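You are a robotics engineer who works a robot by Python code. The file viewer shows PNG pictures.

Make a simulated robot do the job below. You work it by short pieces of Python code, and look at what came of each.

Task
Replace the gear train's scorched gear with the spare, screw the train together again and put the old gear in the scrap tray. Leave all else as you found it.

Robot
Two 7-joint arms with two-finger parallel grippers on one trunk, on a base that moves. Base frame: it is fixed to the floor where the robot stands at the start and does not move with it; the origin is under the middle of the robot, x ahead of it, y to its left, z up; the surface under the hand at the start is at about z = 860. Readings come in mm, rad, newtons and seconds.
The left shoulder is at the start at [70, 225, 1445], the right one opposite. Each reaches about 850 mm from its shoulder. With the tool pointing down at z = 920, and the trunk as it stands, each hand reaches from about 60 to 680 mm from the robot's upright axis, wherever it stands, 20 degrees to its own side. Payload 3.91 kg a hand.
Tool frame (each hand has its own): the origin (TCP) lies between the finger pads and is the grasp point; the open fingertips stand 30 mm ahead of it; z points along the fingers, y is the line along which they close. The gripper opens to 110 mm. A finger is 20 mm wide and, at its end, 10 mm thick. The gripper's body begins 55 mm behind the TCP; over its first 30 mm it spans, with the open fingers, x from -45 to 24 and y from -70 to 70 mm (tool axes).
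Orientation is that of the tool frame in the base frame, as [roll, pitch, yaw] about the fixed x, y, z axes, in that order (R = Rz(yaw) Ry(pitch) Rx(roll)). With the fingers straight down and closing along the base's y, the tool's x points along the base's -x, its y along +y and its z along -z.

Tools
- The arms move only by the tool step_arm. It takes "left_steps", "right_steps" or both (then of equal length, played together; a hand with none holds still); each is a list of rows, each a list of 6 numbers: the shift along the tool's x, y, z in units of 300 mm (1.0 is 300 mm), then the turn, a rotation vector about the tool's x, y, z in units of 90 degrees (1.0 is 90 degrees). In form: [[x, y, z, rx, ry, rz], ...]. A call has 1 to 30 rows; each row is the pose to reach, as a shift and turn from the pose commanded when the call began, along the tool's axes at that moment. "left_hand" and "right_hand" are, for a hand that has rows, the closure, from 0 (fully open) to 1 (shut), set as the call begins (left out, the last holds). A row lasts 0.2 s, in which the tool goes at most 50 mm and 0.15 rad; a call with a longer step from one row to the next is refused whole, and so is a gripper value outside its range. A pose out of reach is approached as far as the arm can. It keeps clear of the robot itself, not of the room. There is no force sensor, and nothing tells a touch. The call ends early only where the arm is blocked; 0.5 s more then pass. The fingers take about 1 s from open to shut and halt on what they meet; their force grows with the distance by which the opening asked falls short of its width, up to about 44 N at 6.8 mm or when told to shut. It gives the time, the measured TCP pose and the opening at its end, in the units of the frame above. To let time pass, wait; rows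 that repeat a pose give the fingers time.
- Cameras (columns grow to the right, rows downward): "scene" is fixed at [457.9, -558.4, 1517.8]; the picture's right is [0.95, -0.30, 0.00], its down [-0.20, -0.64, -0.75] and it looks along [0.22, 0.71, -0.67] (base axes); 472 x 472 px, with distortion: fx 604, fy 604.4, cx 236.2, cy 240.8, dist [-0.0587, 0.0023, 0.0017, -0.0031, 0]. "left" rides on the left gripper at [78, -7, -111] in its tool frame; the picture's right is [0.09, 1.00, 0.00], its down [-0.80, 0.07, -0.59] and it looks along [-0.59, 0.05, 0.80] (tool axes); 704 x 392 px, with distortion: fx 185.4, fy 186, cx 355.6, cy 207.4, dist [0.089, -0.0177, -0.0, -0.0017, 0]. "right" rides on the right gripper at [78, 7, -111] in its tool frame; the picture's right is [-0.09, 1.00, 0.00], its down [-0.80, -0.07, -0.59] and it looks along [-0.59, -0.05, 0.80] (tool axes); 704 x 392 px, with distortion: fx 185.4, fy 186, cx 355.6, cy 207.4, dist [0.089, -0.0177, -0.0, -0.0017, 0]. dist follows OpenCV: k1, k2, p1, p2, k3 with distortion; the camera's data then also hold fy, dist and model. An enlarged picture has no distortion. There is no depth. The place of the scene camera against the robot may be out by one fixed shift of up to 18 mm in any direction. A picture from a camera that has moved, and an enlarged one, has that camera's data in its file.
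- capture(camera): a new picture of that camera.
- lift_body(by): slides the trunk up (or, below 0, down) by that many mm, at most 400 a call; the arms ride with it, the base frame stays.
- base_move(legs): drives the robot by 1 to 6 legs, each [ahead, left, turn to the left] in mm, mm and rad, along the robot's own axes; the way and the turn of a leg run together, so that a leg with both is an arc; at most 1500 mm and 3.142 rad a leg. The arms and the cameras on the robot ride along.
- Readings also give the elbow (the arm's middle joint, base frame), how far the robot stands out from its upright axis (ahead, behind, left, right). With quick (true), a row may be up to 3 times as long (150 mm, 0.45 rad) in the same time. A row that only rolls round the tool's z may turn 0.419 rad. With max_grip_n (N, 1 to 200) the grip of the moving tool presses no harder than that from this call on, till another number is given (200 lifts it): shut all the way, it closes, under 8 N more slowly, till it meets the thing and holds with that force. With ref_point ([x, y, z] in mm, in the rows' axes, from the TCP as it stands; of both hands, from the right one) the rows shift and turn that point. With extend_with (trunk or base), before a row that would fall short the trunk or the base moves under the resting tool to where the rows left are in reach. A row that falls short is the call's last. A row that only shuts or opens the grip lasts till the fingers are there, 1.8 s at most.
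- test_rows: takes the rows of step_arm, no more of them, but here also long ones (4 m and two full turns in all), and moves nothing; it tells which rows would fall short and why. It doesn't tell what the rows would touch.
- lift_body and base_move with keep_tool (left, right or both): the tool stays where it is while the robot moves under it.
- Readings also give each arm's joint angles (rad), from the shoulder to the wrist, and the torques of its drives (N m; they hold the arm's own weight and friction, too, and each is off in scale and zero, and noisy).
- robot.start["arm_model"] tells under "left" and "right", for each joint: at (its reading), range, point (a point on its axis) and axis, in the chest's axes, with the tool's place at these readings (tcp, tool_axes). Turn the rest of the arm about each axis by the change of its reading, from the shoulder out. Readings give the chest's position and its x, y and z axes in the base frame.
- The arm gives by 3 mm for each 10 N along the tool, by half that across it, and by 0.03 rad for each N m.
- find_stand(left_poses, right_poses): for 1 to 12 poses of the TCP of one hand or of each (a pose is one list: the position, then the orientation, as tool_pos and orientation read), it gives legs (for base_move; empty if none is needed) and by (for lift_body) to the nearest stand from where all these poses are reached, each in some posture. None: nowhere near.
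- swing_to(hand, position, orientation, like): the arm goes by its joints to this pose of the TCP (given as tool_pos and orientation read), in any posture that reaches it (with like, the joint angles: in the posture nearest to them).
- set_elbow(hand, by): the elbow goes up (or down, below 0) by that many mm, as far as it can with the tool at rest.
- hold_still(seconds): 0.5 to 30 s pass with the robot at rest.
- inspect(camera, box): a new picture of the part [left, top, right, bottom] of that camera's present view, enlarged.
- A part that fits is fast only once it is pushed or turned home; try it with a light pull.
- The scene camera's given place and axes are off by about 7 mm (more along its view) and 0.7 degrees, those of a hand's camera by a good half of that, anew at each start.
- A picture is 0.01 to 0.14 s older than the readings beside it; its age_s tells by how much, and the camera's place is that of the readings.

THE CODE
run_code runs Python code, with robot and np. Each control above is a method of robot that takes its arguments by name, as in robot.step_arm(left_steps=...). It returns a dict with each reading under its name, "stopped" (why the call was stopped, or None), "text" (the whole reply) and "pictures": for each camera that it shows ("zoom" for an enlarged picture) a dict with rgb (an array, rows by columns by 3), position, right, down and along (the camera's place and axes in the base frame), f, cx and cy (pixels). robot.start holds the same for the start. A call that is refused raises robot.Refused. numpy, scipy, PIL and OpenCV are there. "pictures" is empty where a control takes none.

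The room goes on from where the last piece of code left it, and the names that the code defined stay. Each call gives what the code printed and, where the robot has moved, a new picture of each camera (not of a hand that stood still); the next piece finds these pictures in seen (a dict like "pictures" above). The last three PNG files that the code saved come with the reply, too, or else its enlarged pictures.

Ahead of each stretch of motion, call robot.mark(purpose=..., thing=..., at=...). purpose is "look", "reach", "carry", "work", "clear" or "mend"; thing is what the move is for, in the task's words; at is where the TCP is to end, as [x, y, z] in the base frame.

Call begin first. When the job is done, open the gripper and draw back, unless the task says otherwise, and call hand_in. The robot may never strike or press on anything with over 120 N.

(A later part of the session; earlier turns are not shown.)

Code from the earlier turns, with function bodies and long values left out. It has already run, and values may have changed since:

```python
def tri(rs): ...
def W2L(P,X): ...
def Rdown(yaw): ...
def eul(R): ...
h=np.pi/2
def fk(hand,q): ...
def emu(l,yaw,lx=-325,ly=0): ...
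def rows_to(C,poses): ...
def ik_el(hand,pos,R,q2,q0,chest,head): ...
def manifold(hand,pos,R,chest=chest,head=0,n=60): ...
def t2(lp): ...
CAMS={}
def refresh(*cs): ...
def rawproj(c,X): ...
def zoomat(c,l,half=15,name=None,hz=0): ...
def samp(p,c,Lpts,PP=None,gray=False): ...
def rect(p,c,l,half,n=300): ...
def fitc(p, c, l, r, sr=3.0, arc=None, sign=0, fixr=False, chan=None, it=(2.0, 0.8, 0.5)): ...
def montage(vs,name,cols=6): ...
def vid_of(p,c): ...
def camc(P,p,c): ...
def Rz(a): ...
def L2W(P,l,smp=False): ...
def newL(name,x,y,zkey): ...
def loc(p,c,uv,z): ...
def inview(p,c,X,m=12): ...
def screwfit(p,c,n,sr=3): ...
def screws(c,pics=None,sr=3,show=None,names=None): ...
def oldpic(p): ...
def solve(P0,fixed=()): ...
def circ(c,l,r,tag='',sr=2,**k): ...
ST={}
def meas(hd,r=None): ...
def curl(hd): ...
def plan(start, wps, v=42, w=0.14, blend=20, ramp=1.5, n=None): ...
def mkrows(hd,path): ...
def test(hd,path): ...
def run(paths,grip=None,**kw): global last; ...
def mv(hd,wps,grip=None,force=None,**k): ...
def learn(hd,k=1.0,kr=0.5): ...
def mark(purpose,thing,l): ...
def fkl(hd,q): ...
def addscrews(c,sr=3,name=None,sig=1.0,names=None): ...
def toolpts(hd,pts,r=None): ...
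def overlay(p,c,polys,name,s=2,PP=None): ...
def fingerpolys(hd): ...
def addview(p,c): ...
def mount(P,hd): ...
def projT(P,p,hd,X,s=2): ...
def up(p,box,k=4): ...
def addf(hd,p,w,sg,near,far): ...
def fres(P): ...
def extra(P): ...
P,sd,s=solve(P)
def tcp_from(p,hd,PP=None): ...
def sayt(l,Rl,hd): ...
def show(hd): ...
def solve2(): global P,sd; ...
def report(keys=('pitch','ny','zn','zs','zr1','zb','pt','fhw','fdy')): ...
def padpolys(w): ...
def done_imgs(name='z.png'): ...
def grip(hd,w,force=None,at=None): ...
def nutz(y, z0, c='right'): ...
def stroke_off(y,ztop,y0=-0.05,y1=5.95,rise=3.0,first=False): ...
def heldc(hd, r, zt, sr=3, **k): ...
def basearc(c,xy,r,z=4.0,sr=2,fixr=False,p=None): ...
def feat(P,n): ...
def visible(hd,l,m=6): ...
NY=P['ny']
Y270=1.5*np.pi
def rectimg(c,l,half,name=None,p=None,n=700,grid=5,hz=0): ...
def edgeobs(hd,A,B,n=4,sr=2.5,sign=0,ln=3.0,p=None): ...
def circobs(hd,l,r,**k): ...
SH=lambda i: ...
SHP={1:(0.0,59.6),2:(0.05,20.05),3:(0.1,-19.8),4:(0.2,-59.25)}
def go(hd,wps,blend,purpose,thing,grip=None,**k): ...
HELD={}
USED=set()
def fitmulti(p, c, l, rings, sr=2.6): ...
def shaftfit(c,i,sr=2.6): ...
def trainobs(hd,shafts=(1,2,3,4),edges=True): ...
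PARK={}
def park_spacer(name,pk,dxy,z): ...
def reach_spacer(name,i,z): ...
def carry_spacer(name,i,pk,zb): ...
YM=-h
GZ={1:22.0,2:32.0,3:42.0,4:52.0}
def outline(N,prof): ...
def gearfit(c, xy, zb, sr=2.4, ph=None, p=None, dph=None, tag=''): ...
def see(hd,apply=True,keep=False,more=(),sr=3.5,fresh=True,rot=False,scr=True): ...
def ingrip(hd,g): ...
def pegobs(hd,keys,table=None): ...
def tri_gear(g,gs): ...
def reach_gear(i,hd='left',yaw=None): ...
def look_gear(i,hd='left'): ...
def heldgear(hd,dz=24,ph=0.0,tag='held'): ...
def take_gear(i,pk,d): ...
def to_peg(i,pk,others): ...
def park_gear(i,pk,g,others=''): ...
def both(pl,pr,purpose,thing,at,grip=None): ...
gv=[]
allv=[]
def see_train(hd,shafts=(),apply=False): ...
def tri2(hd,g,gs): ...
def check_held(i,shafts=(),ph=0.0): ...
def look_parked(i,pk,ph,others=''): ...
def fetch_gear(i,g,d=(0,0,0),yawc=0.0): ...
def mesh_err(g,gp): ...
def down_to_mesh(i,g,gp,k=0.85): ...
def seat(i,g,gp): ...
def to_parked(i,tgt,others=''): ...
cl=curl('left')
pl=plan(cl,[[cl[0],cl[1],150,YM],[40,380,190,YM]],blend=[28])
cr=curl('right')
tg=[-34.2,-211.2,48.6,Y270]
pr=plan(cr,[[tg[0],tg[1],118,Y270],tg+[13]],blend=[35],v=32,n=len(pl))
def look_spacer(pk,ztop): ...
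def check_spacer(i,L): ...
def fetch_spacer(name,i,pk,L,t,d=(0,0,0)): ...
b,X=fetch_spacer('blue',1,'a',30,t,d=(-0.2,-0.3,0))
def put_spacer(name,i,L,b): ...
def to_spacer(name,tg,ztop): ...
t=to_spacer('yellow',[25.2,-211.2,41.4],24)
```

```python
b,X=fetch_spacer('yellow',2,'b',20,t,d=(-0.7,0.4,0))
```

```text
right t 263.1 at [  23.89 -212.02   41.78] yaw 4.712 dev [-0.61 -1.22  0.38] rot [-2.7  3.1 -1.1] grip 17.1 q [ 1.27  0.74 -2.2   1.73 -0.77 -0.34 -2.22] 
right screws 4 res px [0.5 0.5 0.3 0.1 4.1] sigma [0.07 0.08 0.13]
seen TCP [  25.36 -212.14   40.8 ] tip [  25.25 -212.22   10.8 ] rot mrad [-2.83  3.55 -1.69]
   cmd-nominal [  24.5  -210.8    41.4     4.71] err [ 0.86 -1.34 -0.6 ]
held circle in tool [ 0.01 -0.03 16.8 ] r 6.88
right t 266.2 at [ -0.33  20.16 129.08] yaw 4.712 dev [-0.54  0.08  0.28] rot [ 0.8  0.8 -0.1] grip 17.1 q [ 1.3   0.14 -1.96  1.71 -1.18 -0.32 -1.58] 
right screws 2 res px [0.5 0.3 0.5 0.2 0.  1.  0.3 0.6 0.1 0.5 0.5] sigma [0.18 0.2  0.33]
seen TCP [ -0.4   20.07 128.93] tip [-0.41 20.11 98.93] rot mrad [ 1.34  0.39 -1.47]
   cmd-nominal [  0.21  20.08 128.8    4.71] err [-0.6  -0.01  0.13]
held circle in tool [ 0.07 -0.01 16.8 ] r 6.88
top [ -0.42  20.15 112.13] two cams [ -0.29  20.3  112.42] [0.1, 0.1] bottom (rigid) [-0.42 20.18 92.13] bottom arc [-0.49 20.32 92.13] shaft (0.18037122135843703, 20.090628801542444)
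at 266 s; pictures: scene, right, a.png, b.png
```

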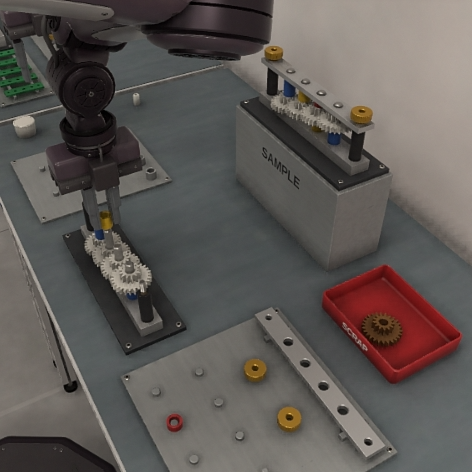

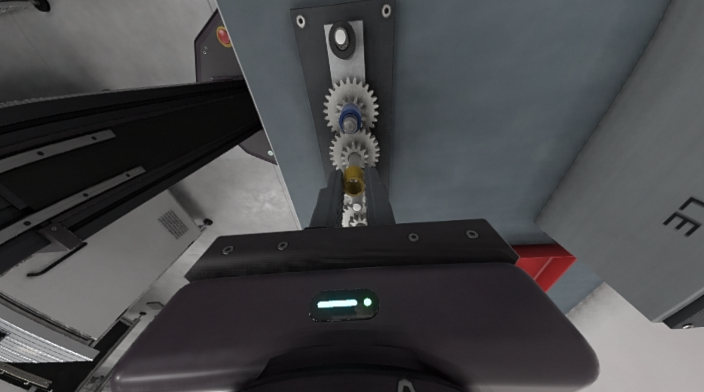

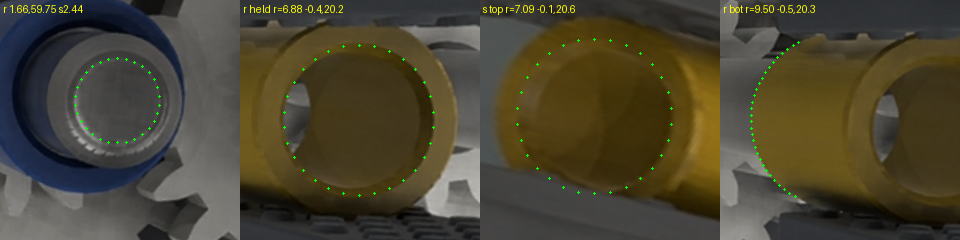

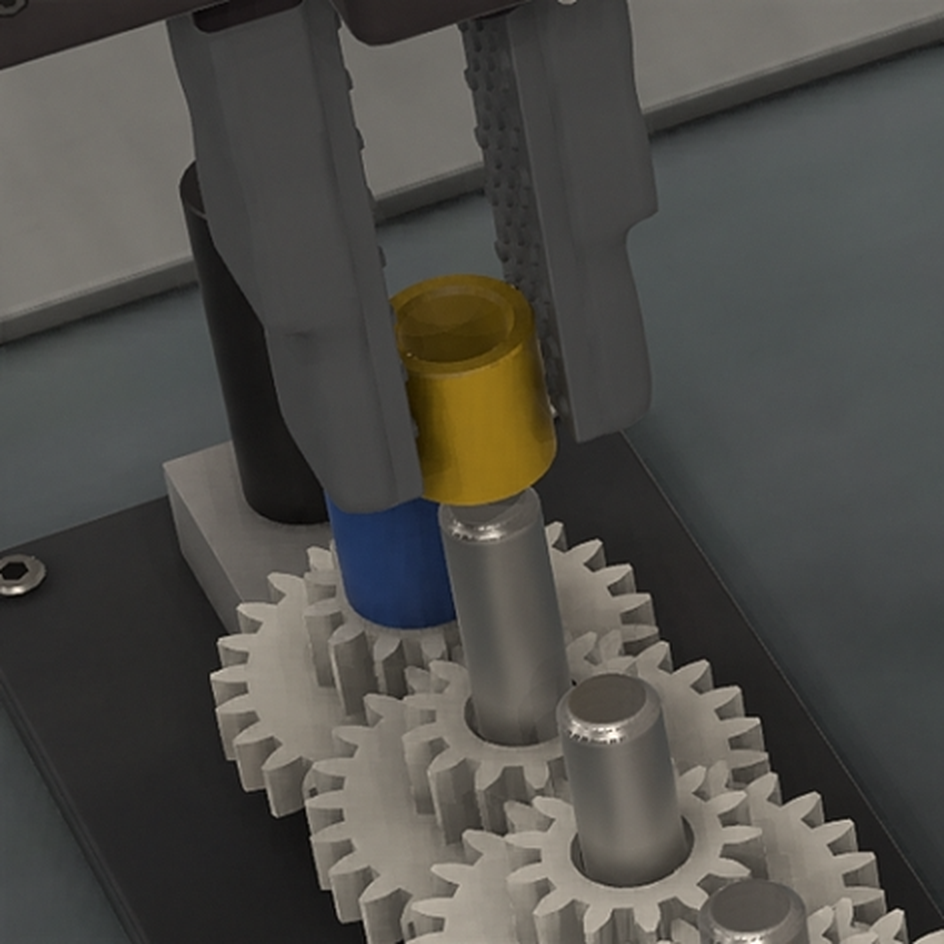

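```python
put_spacer('yellow',2,20,b+[0,0,0.3])
t=to_spacer('red',[-34.8,-263.2,36.0],14)
```

```text
right t 268.5 at [ 0.34 19.5  87.98] yaw 4.712 dev [-0.29 -0.52 -0.69] rot [-0.1  0.6 -0.1] grip 17.1 q [ 1.23  0.11 -2.02  1.6  -1.09 -0.35 -1.66] 
right screws 1 res px [0.1 0.2 0.2 0.4 0.1 0.8 0.  0.  0. ] sigma [0.11 0.12 0.3 ]
seen TCP [ 0.27 19.76 88.99] tip [ 0.28 19.77 58.99] rot mrad [ 0.05 -0.35 -1.28]
   cmd-nominal [ 0.63 20.01 88.67  4.71] err [-0.36 -0.25  0.32]
spacer bottom z 52.19207114718688 scene rim [ 0.57 20.88 72.  ]
right t 269.3 at [ 0.33 18.99 88.38] yaw 4.712 dev [-0.3  -1.03 -0.29] rot [-0.4  1.6  0.9] grip 33.1 q [ 1.24  0.11 -2.01  1.6  -1.1  -0.35 -1.66] 
right t 273.4 at [ -34.98 -262.74   36.28] yaw 4.712 dev [-0.18  0.46  0.28] rot [-0.4  1.6  0.9] grip 33.1 q [ 1.14  0.99 -2.16  1.85 -0.68 -0.46 -2.42] 
right screws 1 res px [0.2 8.5 4.2 4.4] sigma [0.19 0.12 0.28]
seen TCP [ -35.34 -262.85   35.58] tip [ -35.3  -262.86    5.58] rot mrad [-0.36 -1.29  0.86]
   cmd-nominal [ -34.8  -263.2    36.      4.71] err [-0.54  0.35 -0.42]
held circle in tool [-1.22  0.88 21.58] r 6.90
spacer top [ -34.43 -264.07   14.  ]
at 273 s; pictures: scene, right, b.png, a.png
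```

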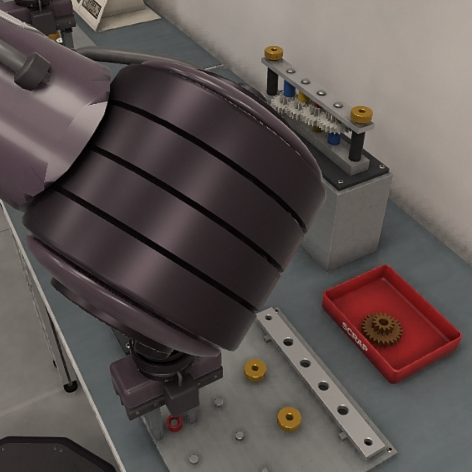

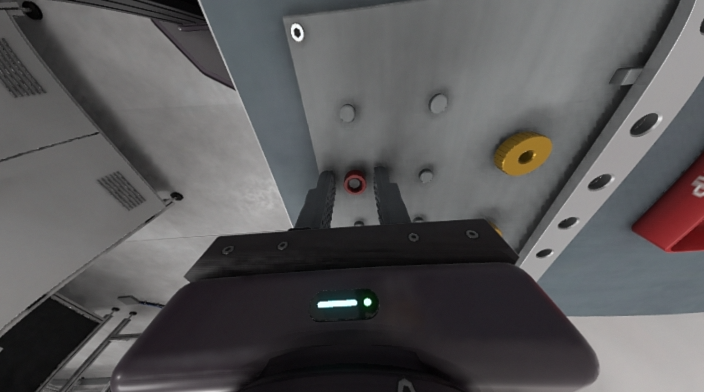

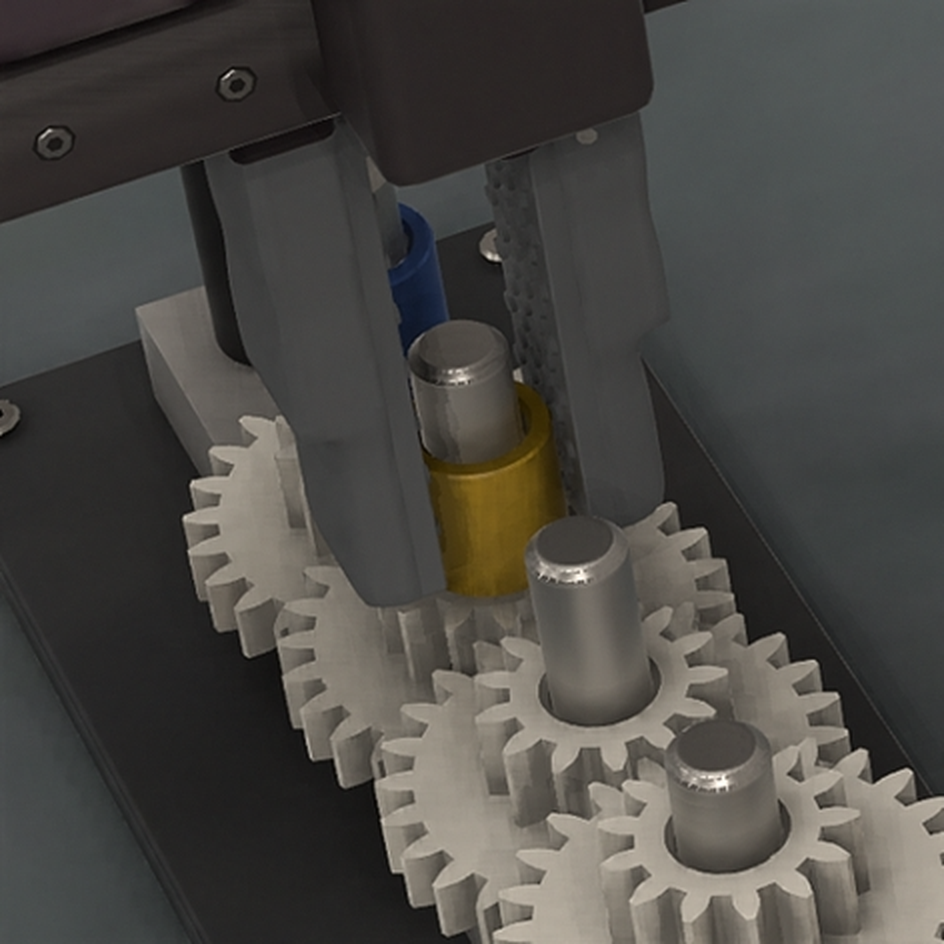

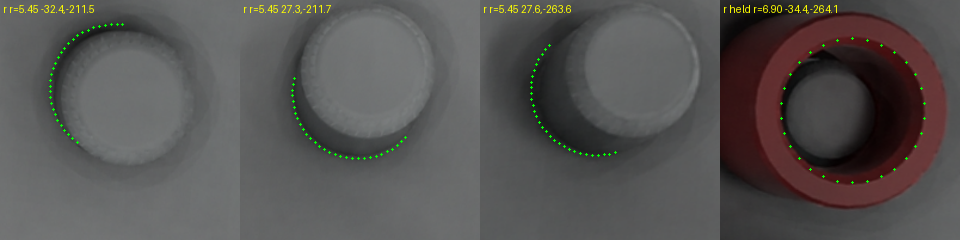

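```python
b,X=fetch_spacer('red',3,'c',10,t,d=(0.5,-0.9,0))
```

```text
right t 274.4 at [ -34.68 -264.14   36.08] yaw 4.712 dev [-0.38 -0.04  0.08] rot [-0.4  1.6  0.9] grip 17.1 q [ 1.15  0.99 -2.16  1.85 -0.68 -0.45 -2.42] 
right screws 1 res px [ 0.2 10.1  4.3  4.9] sigma [0.19 0.12 0.28]
seen TCP [ -34.22 -263.67   35.76] tip [ -34.24 -263.66    5.76] rot mrad [0.37 0.62 0.78]
   cmd-nominal [ -34.3  -264.1    36.      4.71] err [ 0.08  0.43 -0.24]
held circle in tool [-0.66 -0.03 21.76] r 6.93
right t 277.9 at [ -1.27 -20.01 123.68] yaw 4.712 dev [-0.8  -0.83 -0.08] rot [-0.4  1.6  0.9] grip 17.1 q [ 1.25  0.29 -1.92  1.78 -1.2  -0.39 -1.67] 
right screws 0 res px [1.6 4.  0.3 0.3 0.8 0.7 1. ] sigma [0.17 0.15 0.54]
seen TCP [ -0.34 -19.55 122.91] tip [ -0.52 -19.59  92.91] rot mrad [-1.35  5.93 -2.01]
   cmd-nominal [ -0.47 -19.19 123.76   4.71] err [ 0.13 -0.36 -0.85]
held circle in tool [-0.64 -0.05 21.76] r 6.90
top [ -0.53 -20.22 101.15] two cams [ -0.56 -19.71 102.02] [0.1, 0.1] bottom (rigid) [ -0.59 -20.24  91.15] bottom arc [ -0.58 -20.16  91.15] shaft (-0.504134123887907, -19.852524945766024)
at 278 s; pictures: scene, right, a.png, b.png
```

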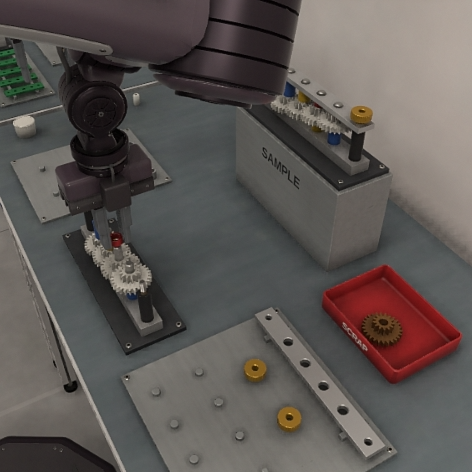

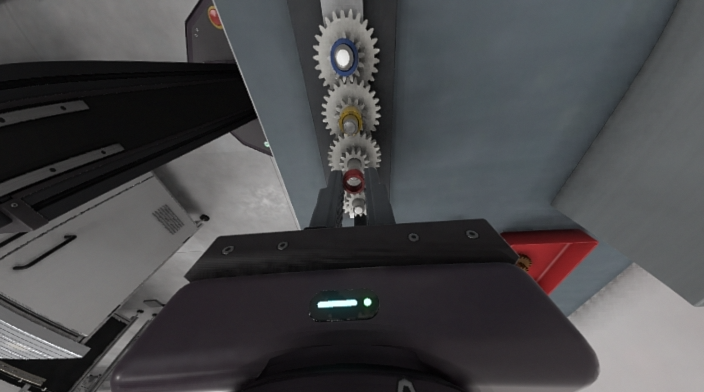

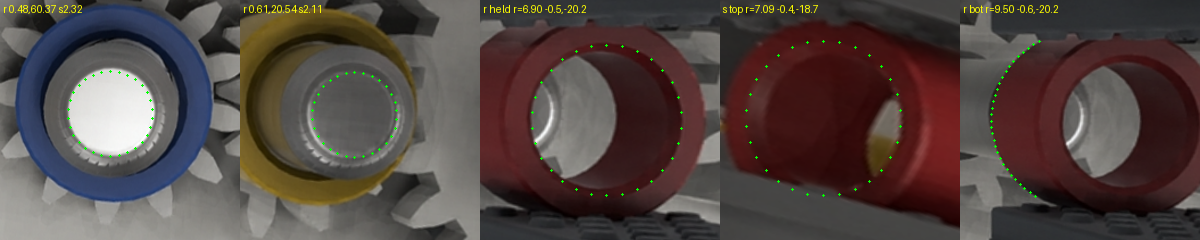

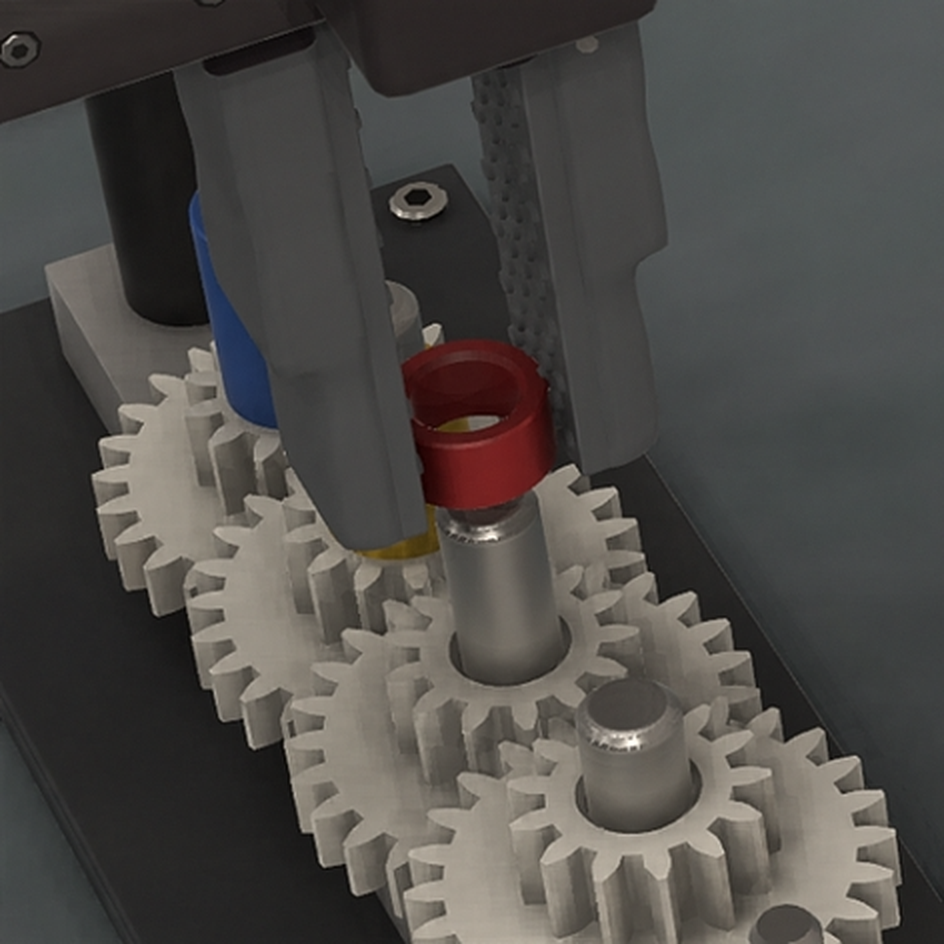

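```python
put_spacer('red',3,10,np.array([-0.56,-19.95,91.9]))
ST['right']['e']=Rz(P['a'])@np.array([-0.4,-1.0,-0.5]);c=curl('right')
tg=[145.1,-295.0,39.3,Y270]
go('right',[[c[0],c[1],140,Y270],[80,-150,135,Y270],[tg[0],tg[1],100,Y270],tg+[13]],[18,40,28],'reach','bridge of the gear train',grip=None)
allv.clear();l,Rl=see('right',apply=False,more=pegobs('right','abcd'),fresh=False)
for k in (1,2,3):
    p,L_,rr=circ('right',[145.1,-295.2+SH(k),19.8],7.33,sign=1,sr=2.5);print('hole',k,L_,rr,'in tool',Rl.T@(L_-l))
refresh('scene')
for k in (1,2,3,4):
    L_=circ('scene',[*SHP[k],P['zs']],4.37)[1];print('shaft',k,L_);SHP[k]=(float(L_[0]),float(L_[1]))
for i in (1,2,3): print('spacer top',i,circ('scene',[0,SH(i),72],9.2,sr=3,arc=(np.pi-0.3,2*np.pi))[1:])
gv.clear()
for i in (1,2,3,4): gearfit('scene',SHP[i],GZ[i],ph=0,tag=i)
montage(allv,'a.png',5);zoomat('scene',[0,0,55],70,'b.png')
```

```text
right t 279.7 at [ -0.04 -19.99  94.28] yaw 4.712 dev [ 0.4  -0.86  0.12] rot [-2.3  1.1  0.9] grip 17.1 q [ 1.2   0.27 -1.96  1.71 -1.13 -0.42 -1.73] 
right screws 0 res px [1.6 3.3 0.4 0.5 1.  0.9 2.1 0.1] sigma [0.16 0.09 0.4 ]
seen TCP [ -0.21 -19.58  94.24] tip [ -0.32 -19.61  64.24] rot mrad [-1.    3.69 -2.98]
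   cmd-nominal [ -0.43 -19.12  94.16   4.71] err [ 0.22 -0.46  0.08]
spacer bottom z 62.484666177331064 scene rim [  0.09 -17.55  72.  ]
right t 280.4 at [ -0.18 -20.16  94.08] yaw 4.712 dev [ 0.25 -1.04 -0.08] rot [-2.3  1.1  0.9] grip 33.0 q [ 1.2   0.27 -1.96  1.71 -1.13 -0.41 -1.73] 
right t 283.7 at [ 143.78 -295.99   39.98] yaw 4.712 dev [-1.32 -0.99  0.68] rot [-2.7  3.1  0.9] grip 33.0 q [ 1.22  0.73 -2.02  1.28 -0.85 -0.07 -2.56] 
right screws 0 res px [0.5 0.7 0.4 1. ] sigma [0.26 0.24 0.56]
seen TCP [ 144.54 -294.99   39.71] tip [ 144.45 -295.06    9.71] rot mrad [-2.44  3.17 -0.71]
   cmd-nominal [ 145.1  -295.     39.3     4.71] err [-0.56  0.01  0.41]
hole 1 [ 144.91 -235.52   19.8 ] 7.375558168217024 in tool [59.52  0.39 19.76]
hole 2 [ 144.9 -275.2   19.8] 7.372735975492937 in tool [19.84  0.41 19.86]
hole 3 [ 144.88 -315.15   19.8 ] 7.222179590252545 in tool [-20.11   0.42  19.95]
shaft 1 [ 0.02 59.65 85.49]
shaft 2 [ 0.1  20.02 85.49]
shaft 3 [  0.2  -19.47  85.49]
shaft 4 [  0.87 -59.86  85.49]
spacer top 1 (array([-0.11, 59.33, 72.  ]), np.float64(9.451525485408052))
spacer top 2 (array([-0.17, 19.25, 72.  ]), np.float64(9.48611782465376))
spacer top 3 (array([  0.09, -20.08,  72.  ]), np.float64(9.475531391584518))
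gear 1 scene: wheel [ 0.04 59.61 30.  ] ph 0.0053 sc 1.0089 s0.50 | pinion [-0.16 59.6  42.  ] ph 0.0041 sc 0.9999 s0.31
gear 2 scene: wheel [-0.05 20.16 40.  ] ph -0.0021 sc 1.0050 s0.50 | pinion [-0.15 20.14 52.  ] ph -0.0013 sc 0.9955 s0.37
gear 3 scene: wheel [ -0.04 -19.69  50.  ] ph 0.0004 sc 1.0024 s0.52 | pinion [ -0.05 -19.67  62.  ] ph 0.0003 sc 1.0071 s0.53
gear 4 scene: wheel [  0.47 -59.75  60.  ] ph 0.0276 sc 1.0016 s0.74 | pinion [  0.49 -59.77  72.  ] ph 0.0278 sc 1.0026 s0.66
at 284 s; pictures: scene, right, a.png, b.png
```

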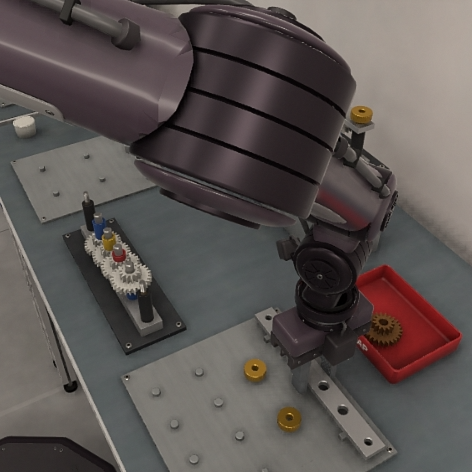

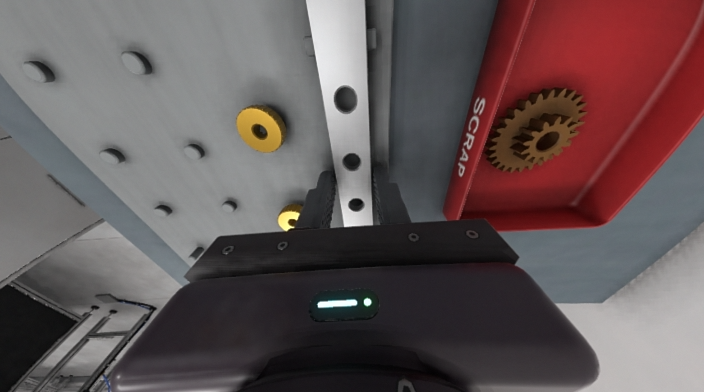

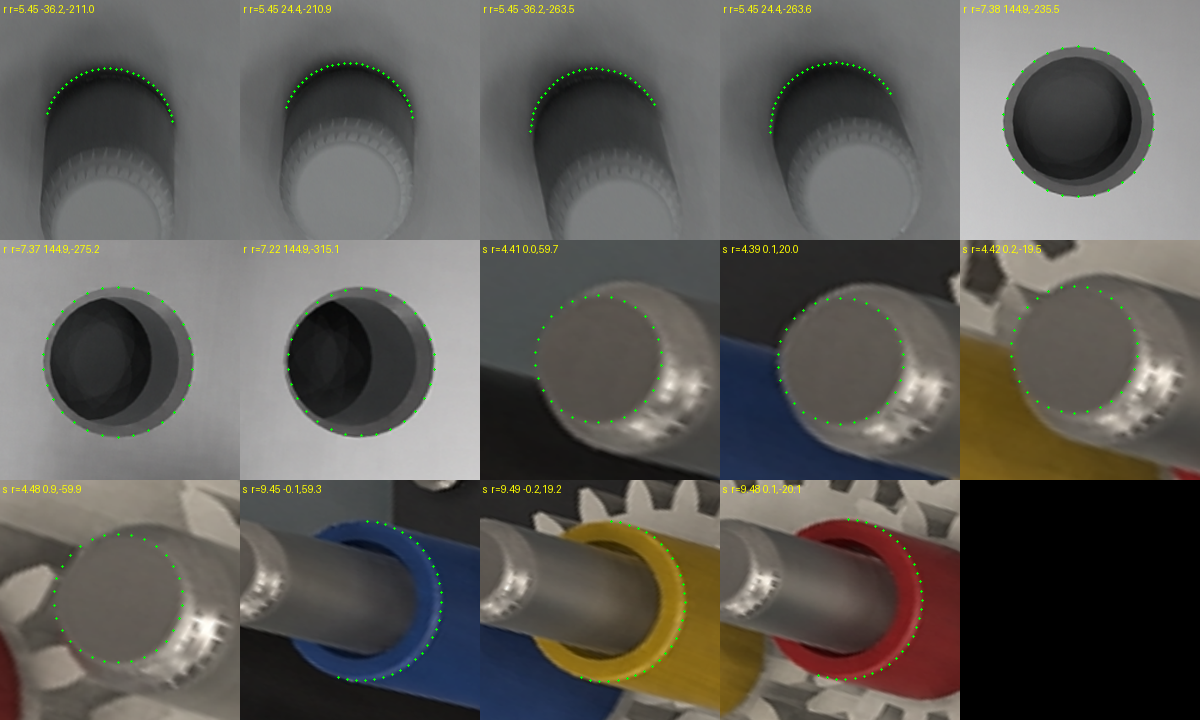

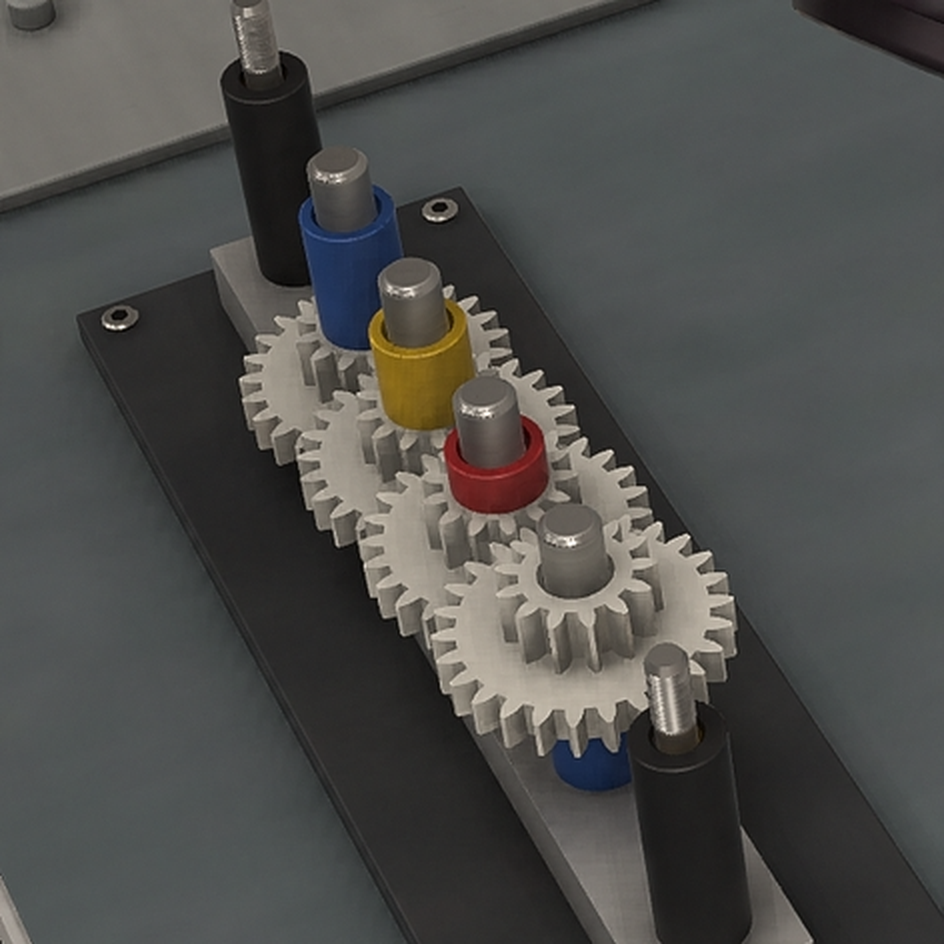

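```python
mark('carry','bridge of the gear train',[0,0,101])
c=curl('right')+[0.3,0,0,0];grip('right',0,at=c)
ST['right']['e']=Rz(P['a'])@np.array([-0.2,0.5,-0.3]);c=curl('right')
go('right',[[c[0],c[1],52,Y270,6],[c[0],c[1]+5,105,Y270],[100,-130,145,Y270],[0,0,145,Y270+0.002],[0,0,125.0,Y270+0.002,8]],[4,30,45,12],'carry','bridge of the gear train')
def check_bridge(zg):
    allv.clear();refresh('right','scene');cy=W2L(P,CAMS['right']['position'])[1]
    e=edgeobs('right',[-P['pw'],30,P['pt']],[-P['pw'],105,P['pt']],4,sign=-1)+edgeobs('right',[P['pw'],30,P['pt']],[P['pw'],105,P['pt']],4,sign=1)
    l,Rl=see('right',apply=False,more=e,fresh=False)
    H={}
    for k in (1,2,3):
        p,L_,rr=circ('right',[0,SH(k),zg],7.33,sign=0,sr=2.5);H[k]=(p,L_,rr);print('hand hole',k,L_,round(rr,2),'in tool',Rl.T@(L_-l))
    Sx={}
    for k,y,r in ((2,SH(2),7.33),(3,SH(3),7.33),(4,SH(4),7.33),(5,-NY,5.4)):
        p,L_,rr=circ('scene',[0,y,zg],r,sr=2.5);Sx[k]=(p,L_);print('scene hole',k,L_-[0,y,0],round(rr,2))
    for k in (2,3):
        o1=W2L(P,camc(P,H[k][0],'right')[0]);o2=W2L(P,camc(P,Sx[k][0],'scene')[0]);d1=H[k][1]-o1;d2=Sx[k][1]-o2
        X,m=tri([(o1,d1/np.linalg.norm(d1)),(o2,d2/np.linalg.norm(d2))]);print('two cams',k,X-[0,SH(k),0],m)
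    montage(allv,'a.png',7);zoomat('scene',[0,-70,85],50,'b.png')
check_bridge(125-19.8)
```

```text
right t 284.6 at [ 145.53 -295.05   40.48] yaw 4.712 dev [ 0.13 -0.05  1.18] rot [-2.7  3.1  0.9] grip 27.3 q [ 1.22  0.73 -2.02  1.27 -0.85 -0.07 -2.56] 
right t 288.0 at [  0.35  -0.5  125.98] yaw 4.714 dev [ 0.35 -0.5   0.98] rot [-3.7  2.8 -1.1] grip 27.3 q [ 1.24  0.22 -1.9   1.74 -1.22 -0.38 -1.64] 
right screws 1 res px [0.1 0.  0.1 0.2 0.4 0.1 0.2 0.2 0.7] sigma [0.39 0.9  0.36]
seen TCP [  0.05  -0.61 125.37] tip [-0.03 -0.73 95.37] rot mrad [-3.98  2.83 -3.59]
   cmd-nominal [  0.     0.   125.     4.71] err [ 0.05 -0.61  0.37]
hand hole 1 [ -0.    58.46 105.2 ] 7.36 in tool [59.14 -0.09 19.93]
hand hole 2 [ -0.04  18.77 105.2 ] 7.37 in tool [19.46 -0.07 20.09]
hand hole 3 [ -0.12 -20.9  105.2 ] 7.34 in tool [-20.21  -0.08  20.25]
scene hole 2 [  0.04  -0.8  105.2 ] 7.32
scene hole 3 [  0.01  -0.71 105.2 ] 7.36
scene hole 4 [  0.01  -0.63 105.2 ] 7.34
scene hole 5 [ -0.01  -0.8  105.2 ] 5.35
two cams 2 [ -0.02  -1.   105.37] [0.0, 0.0]
two cams 3 [ -0.08  -0.93 105.39] [0.0, 0.0]
at 288 s; pictures: scene, right, a.png, b.png
```

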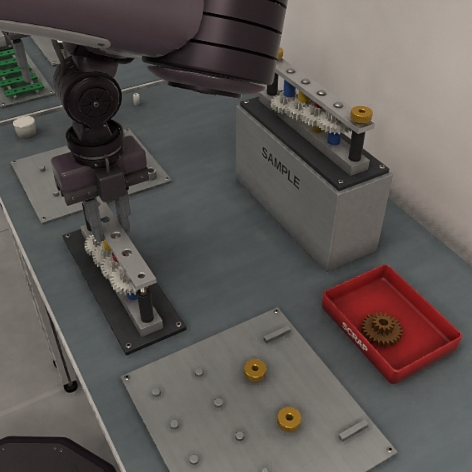

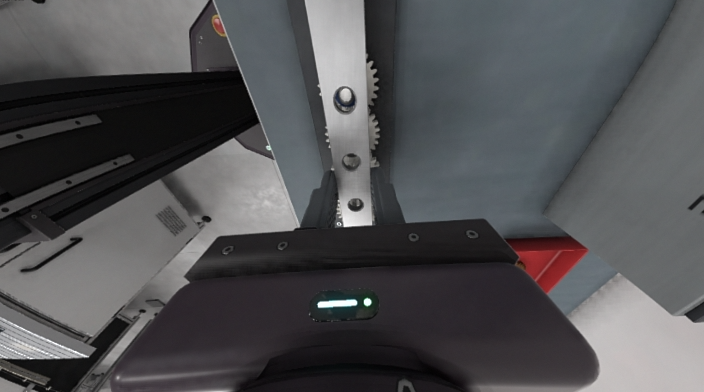

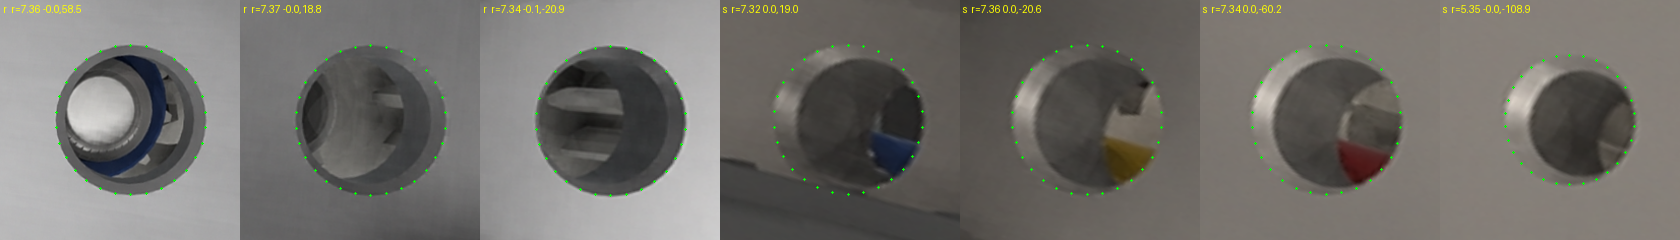

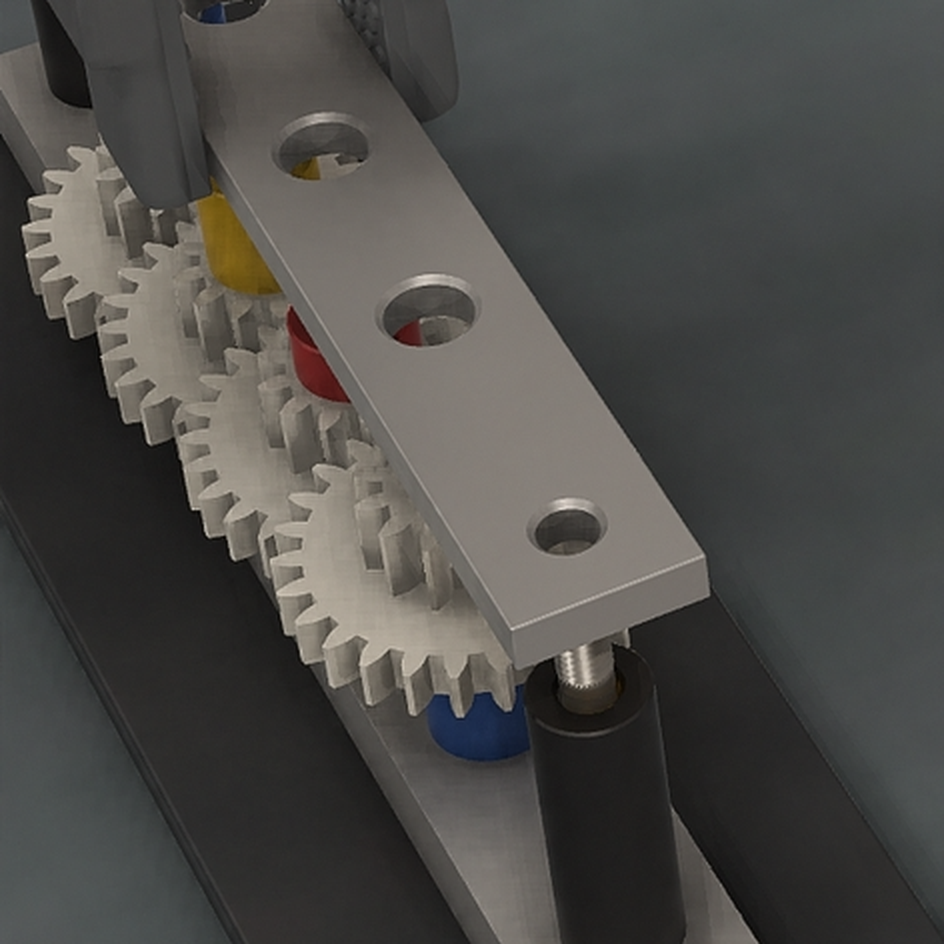

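```python
c=curl('right')
mv('right',[[c[0],c[1]+0.8,c[2]-2,c[3],1.5],[c[0],c[1]+0.8,c[2]-24.0,c[3],2.5]],blend=1,ramp=1)
check_bridge(81.4)
```

```text
right t 290.7 at [ -1.6   -0.98 101.68] yaw 4.714 dev [-1.6  -1.78  0.68] rot [-3.7  2.8 -1.1] grip 27.3 q [ 1.2   0.21 -1.93  1.67 -1.17 -0.4  -1.69] 
right screws 0 res px [0.3 0.1 0.1 0.4 0.1 0.4 0.5 0. ] sigma [0.34 1.6  0.32]
seen TCP [  0.04   0.98 101.46] tip [-0.09  0.91 71.46] rot mrad [-2.56  4.18 -2.91]
   cmd-nominal [  0.     0.8  101.     4.71] err [0.04 0.18 0.46]
hand hole 1 [-0.11 60.05 81.4 ] 7.35 in tool [59.12 -0.12 19.91]
hand hole 2 [-0.07 20.4  81.4 ] 7.38 in tool [19.46 -0.04 20.01]
hand hole 3 [ -0.13 -19.18  81.4 ] 7.35 in tool [-20.11  -0.07  20.11]
scene hole 2 [-0.18 -0.22 81.4 ] 7.23
scene hole 3 [-0.31  0.13 81.4 ] 7.36
scene hole 4 [-0.31  0.09 81.4 ] 7.38
scene hole 5 [-0.35  0.01 81.4 ] 5.35
two cams 2 [-0.07  0.34 80.92] [0.0, 0.0]
two cams 3 [-0.18  0.46 81.1 ] [0.0, 0.0]
at 291 s; pictures: scene, right, a.png, b.png
```

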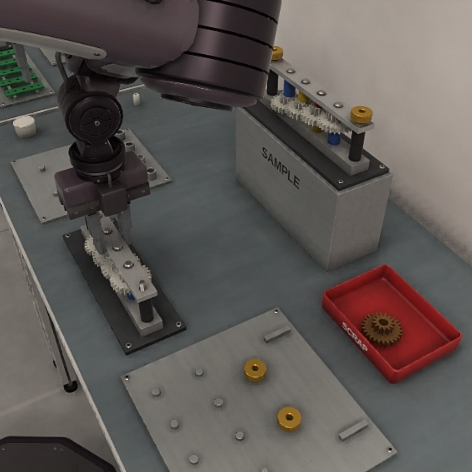

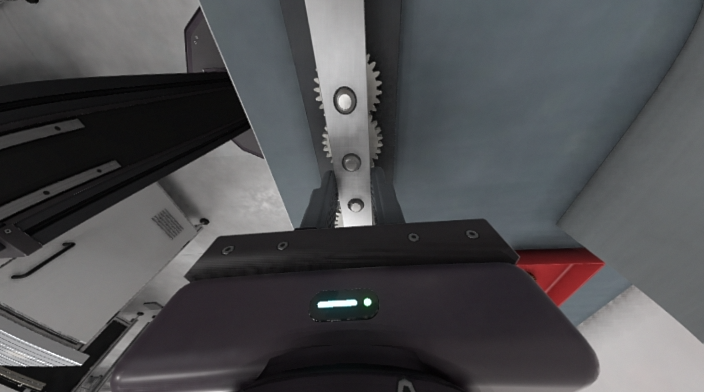

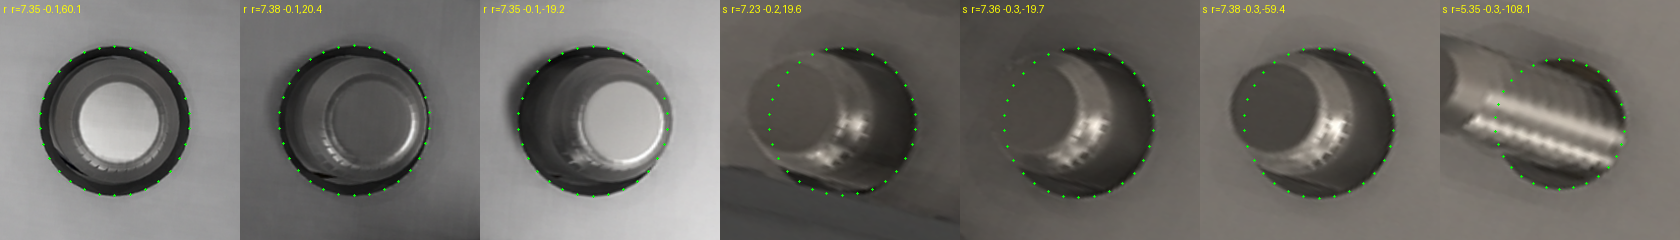

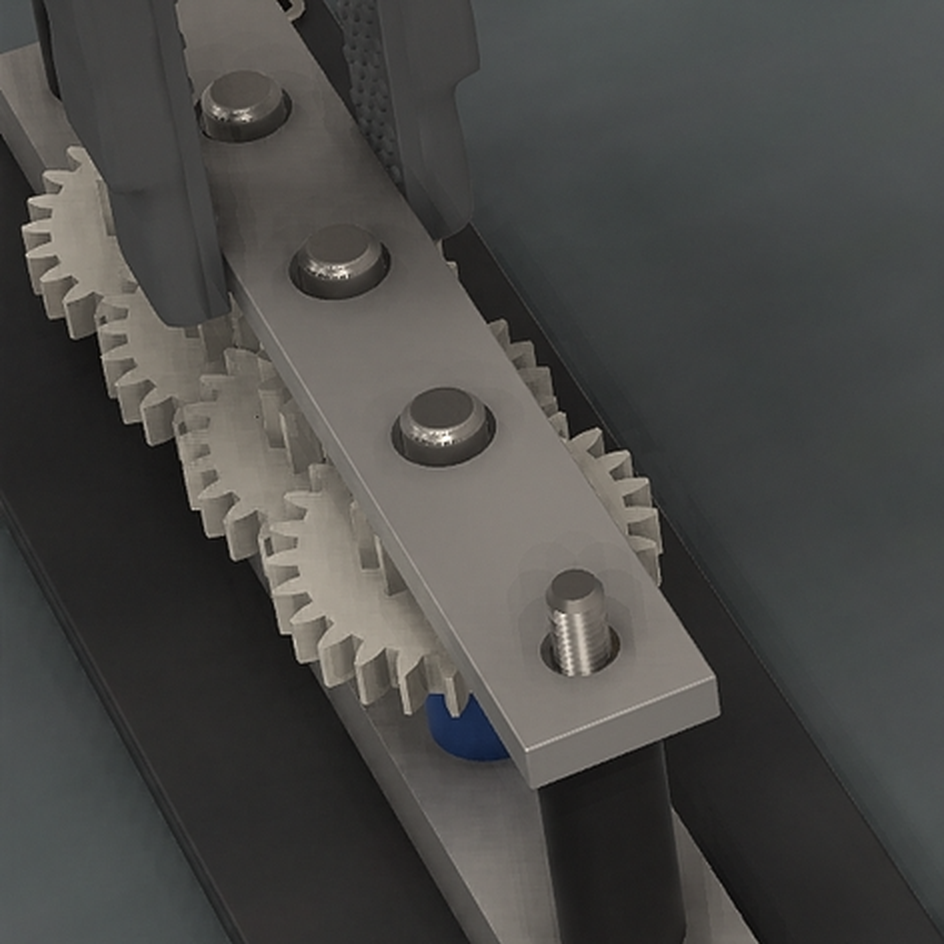

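```python
mark('clear','bridge of the gear train',curl('right'));grip('right',42)
ST['right']['e']=Rz(P['a'])@np.array([-0.4,-0.6,-0.3]);c=curl('right')
tg=[85.1,-249.6,37.8,Y270]
go('right',[[c[0],c[1],142,Y270],[55,-150,138,Y270],[tg[0],tg[1],100,Y270],tg+[13]],[18,35,28],'reach','left thumb nut')
def look_nut(keys='abcd'):
    allv.clear();l,Rl=see('right',apply=False,more=pegobs('right',keys),fresh=False)
    t,rr=heldc('right',5.05,l[2]-20,sr=2.5);print('nut top',l+Rl@t);montage(allv,'a.png');return t
t=look_nut()
refresh('scene');allv.clear()
for sg in (1,-1): print('stud',circ('scene',[0,sg*NY,93.5],2.9,sr=2)[1:])
for k in (1,2,3,4): print('hole',k,circ('scene',[0,SH(k),P['zr1']],7.33,sign=1)[1]-[0,SH(k),0])
```

```text
right t 291.6 at [ -1.77  -0.84 101.28] yaw 4.714 dev [-1.77 -1.64  0.28] rot [-4.2  4.8 -1.1] grip 42.0 q [ 1.2   0.21 -1.93  1.67 -1.17 -0.4  -1.69] 
right t 294.7 at [  83.98 -249.73   37.78] yaw 4.712 dev [-1.12 -0.13 -0.02] rot [-4.2  4.8  0.9] grip 42.0 q [ 1.21  0.77 -2.05  1.52 -0.83 -0.23 -2.41] 
right screws 2 res px [0.9 0.3 3.  3.  0.4 3.2] sigma [0.14 0.08 0.15]
seen TCP [  84.75 -249.64   37.66] tip [  84.67 -249.7     7.66] rot mrad [-1.78  2.81 -1.13]
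   cmd-nominal [  85.1  -249.6    37.8     4.71] err [-0.35 -0.04 -0.14]
held circle in tool [-0.24  0.7  17.66] r 5.05
nut top [  85.4  -249.92   20.  ]
stud (array([ -0.08, 108.22,  93.5 ]), np.float64(2.9403152854891337))
stud (array([  -0.05, -108.17,   93.5 ]), np.float64(2.951213324822531))
hole 1 [-0.28  0.17 81.29]
hole 2 [-0.29  0.06 81.29]
hole 3 [-0.33  0.24 81.29]
hole 4 [-0.33  0.18 81.29]
at 295 s; pictures: scene, right, a.png
```

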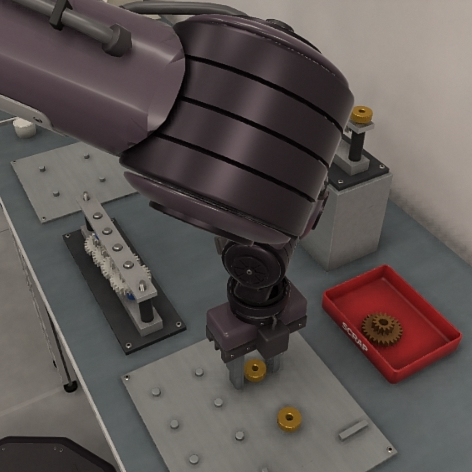

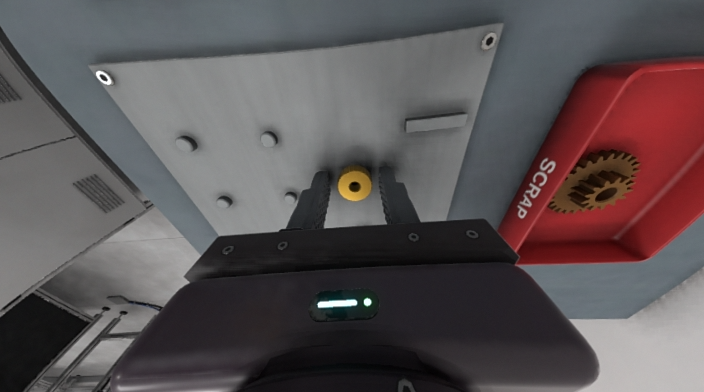

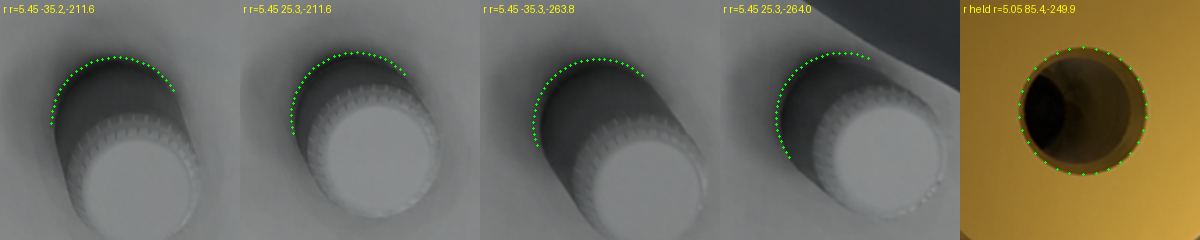

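```python
NUT={}
def fetch_nut(name,y,yaw,e,d,keys='abcd'):
    mark('carry',name,[0,y,120]);c=curl('right')+np.r_[d,0];grip('right',0,at=c)
    allv.clear();l,Rl=see('right',apply=False,more=pegobs('right',keys),fresh=False);NUT['top']=l[2]-20
    t,rr=heldc('right',5.05,NUT['top'],sr=2)
    ST['right']['e']=Rz(P['a'])@np.array(e);c=curl('right');o=Rdown(yaw)@t;tx,ty=-o[0],y-o[1]
    mid=[50,(c[1]+y)/2-30 if y>0 else -190,152,c[3]+(yaw-c[3])*0.5]
    go('right',[[c[0],c[1],c[2]+13,c[3],5],[c[0],c[1]+3,105,c[3]+0.2],mid,[tx,ty,152,yaw],[tx,ty,NUT['top']+113.5,yaw,9]],[4,25,30,12],'carry',name)
    return check_nut(y)
def check_nut(y,show=True):
    allv.clear();l,Rl=see('right',apply=False);t,rr=heldc('right',5.05,NUT['top'],sr=2);top=l+Rl@t;print('nut top',top,'bottom',top+Rl[:,2]*16)
    montage(allv,'a.png');refresh('scene');zoomat('scene',[0,y,100],25,'b.png',10);return top+Rl[:,2]*16
b=fetch_nut('left thumb nut',NY,6.25,[-0.9,0.9,-0.6],(0.5,-0.2,0))
```

```text
right t 295.8 at [  85.68 -249.91   38.18] yaw 4.712 dev [ 0.08 -0.11  0.38] rot [-2.   4.3  0.9] grip 25.7 q [ 1.21  0.77 -2.05  1.52 -0.83 -0.22 -2.41] 
right screws 2 res px [1.2 0.3 2.8 2.5 1.7 1.3] sigma [0.16 0.09 0.16]
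seen TCP [  85.43 -250.49   38.36] tip [  85.43 -250.35    8.36] rot mrad [ 4.5   0.05 -1.56]
   cmd-nominal [  85.6  -249.8    37.8     4.71] err [-0.17 -0.69  0.56]
held circle in tool [ 0.59 -0.05 18.36] r 5.05
right t 299.7 at [  1.74 107.23 132.18] yaw 6.250 dev [ 1.14 -0.9   0.32] rot [ 0.2  2.1 -1.6] grip 25.7 q [ 1.39 -0.19 -2.05  1.46 -1.11 -0.13 -3.01] 
right screws 7 res px [0.3 0.6 0.3 0.2 0.1 0.1 0.1] sigma [0.08 0.08 0.05]
seen TCP [  1.09 107.47 132.32] tip [  1.06 107.52 102.32] rot mrad [ 1.71  0.91 -2.87]
   cmd-nominal [  0.6  108.13 131.86   6.25] err [ 0.5  -0.66  0.47]
held circle in tool [ 0.57 -0.01 18.36] r 5.06
nut top [  0.5  107.51 113.97] bottom [  0.49 107.54  97.97]
at 300 s; pictures: scene, right, a.png, b.png
```

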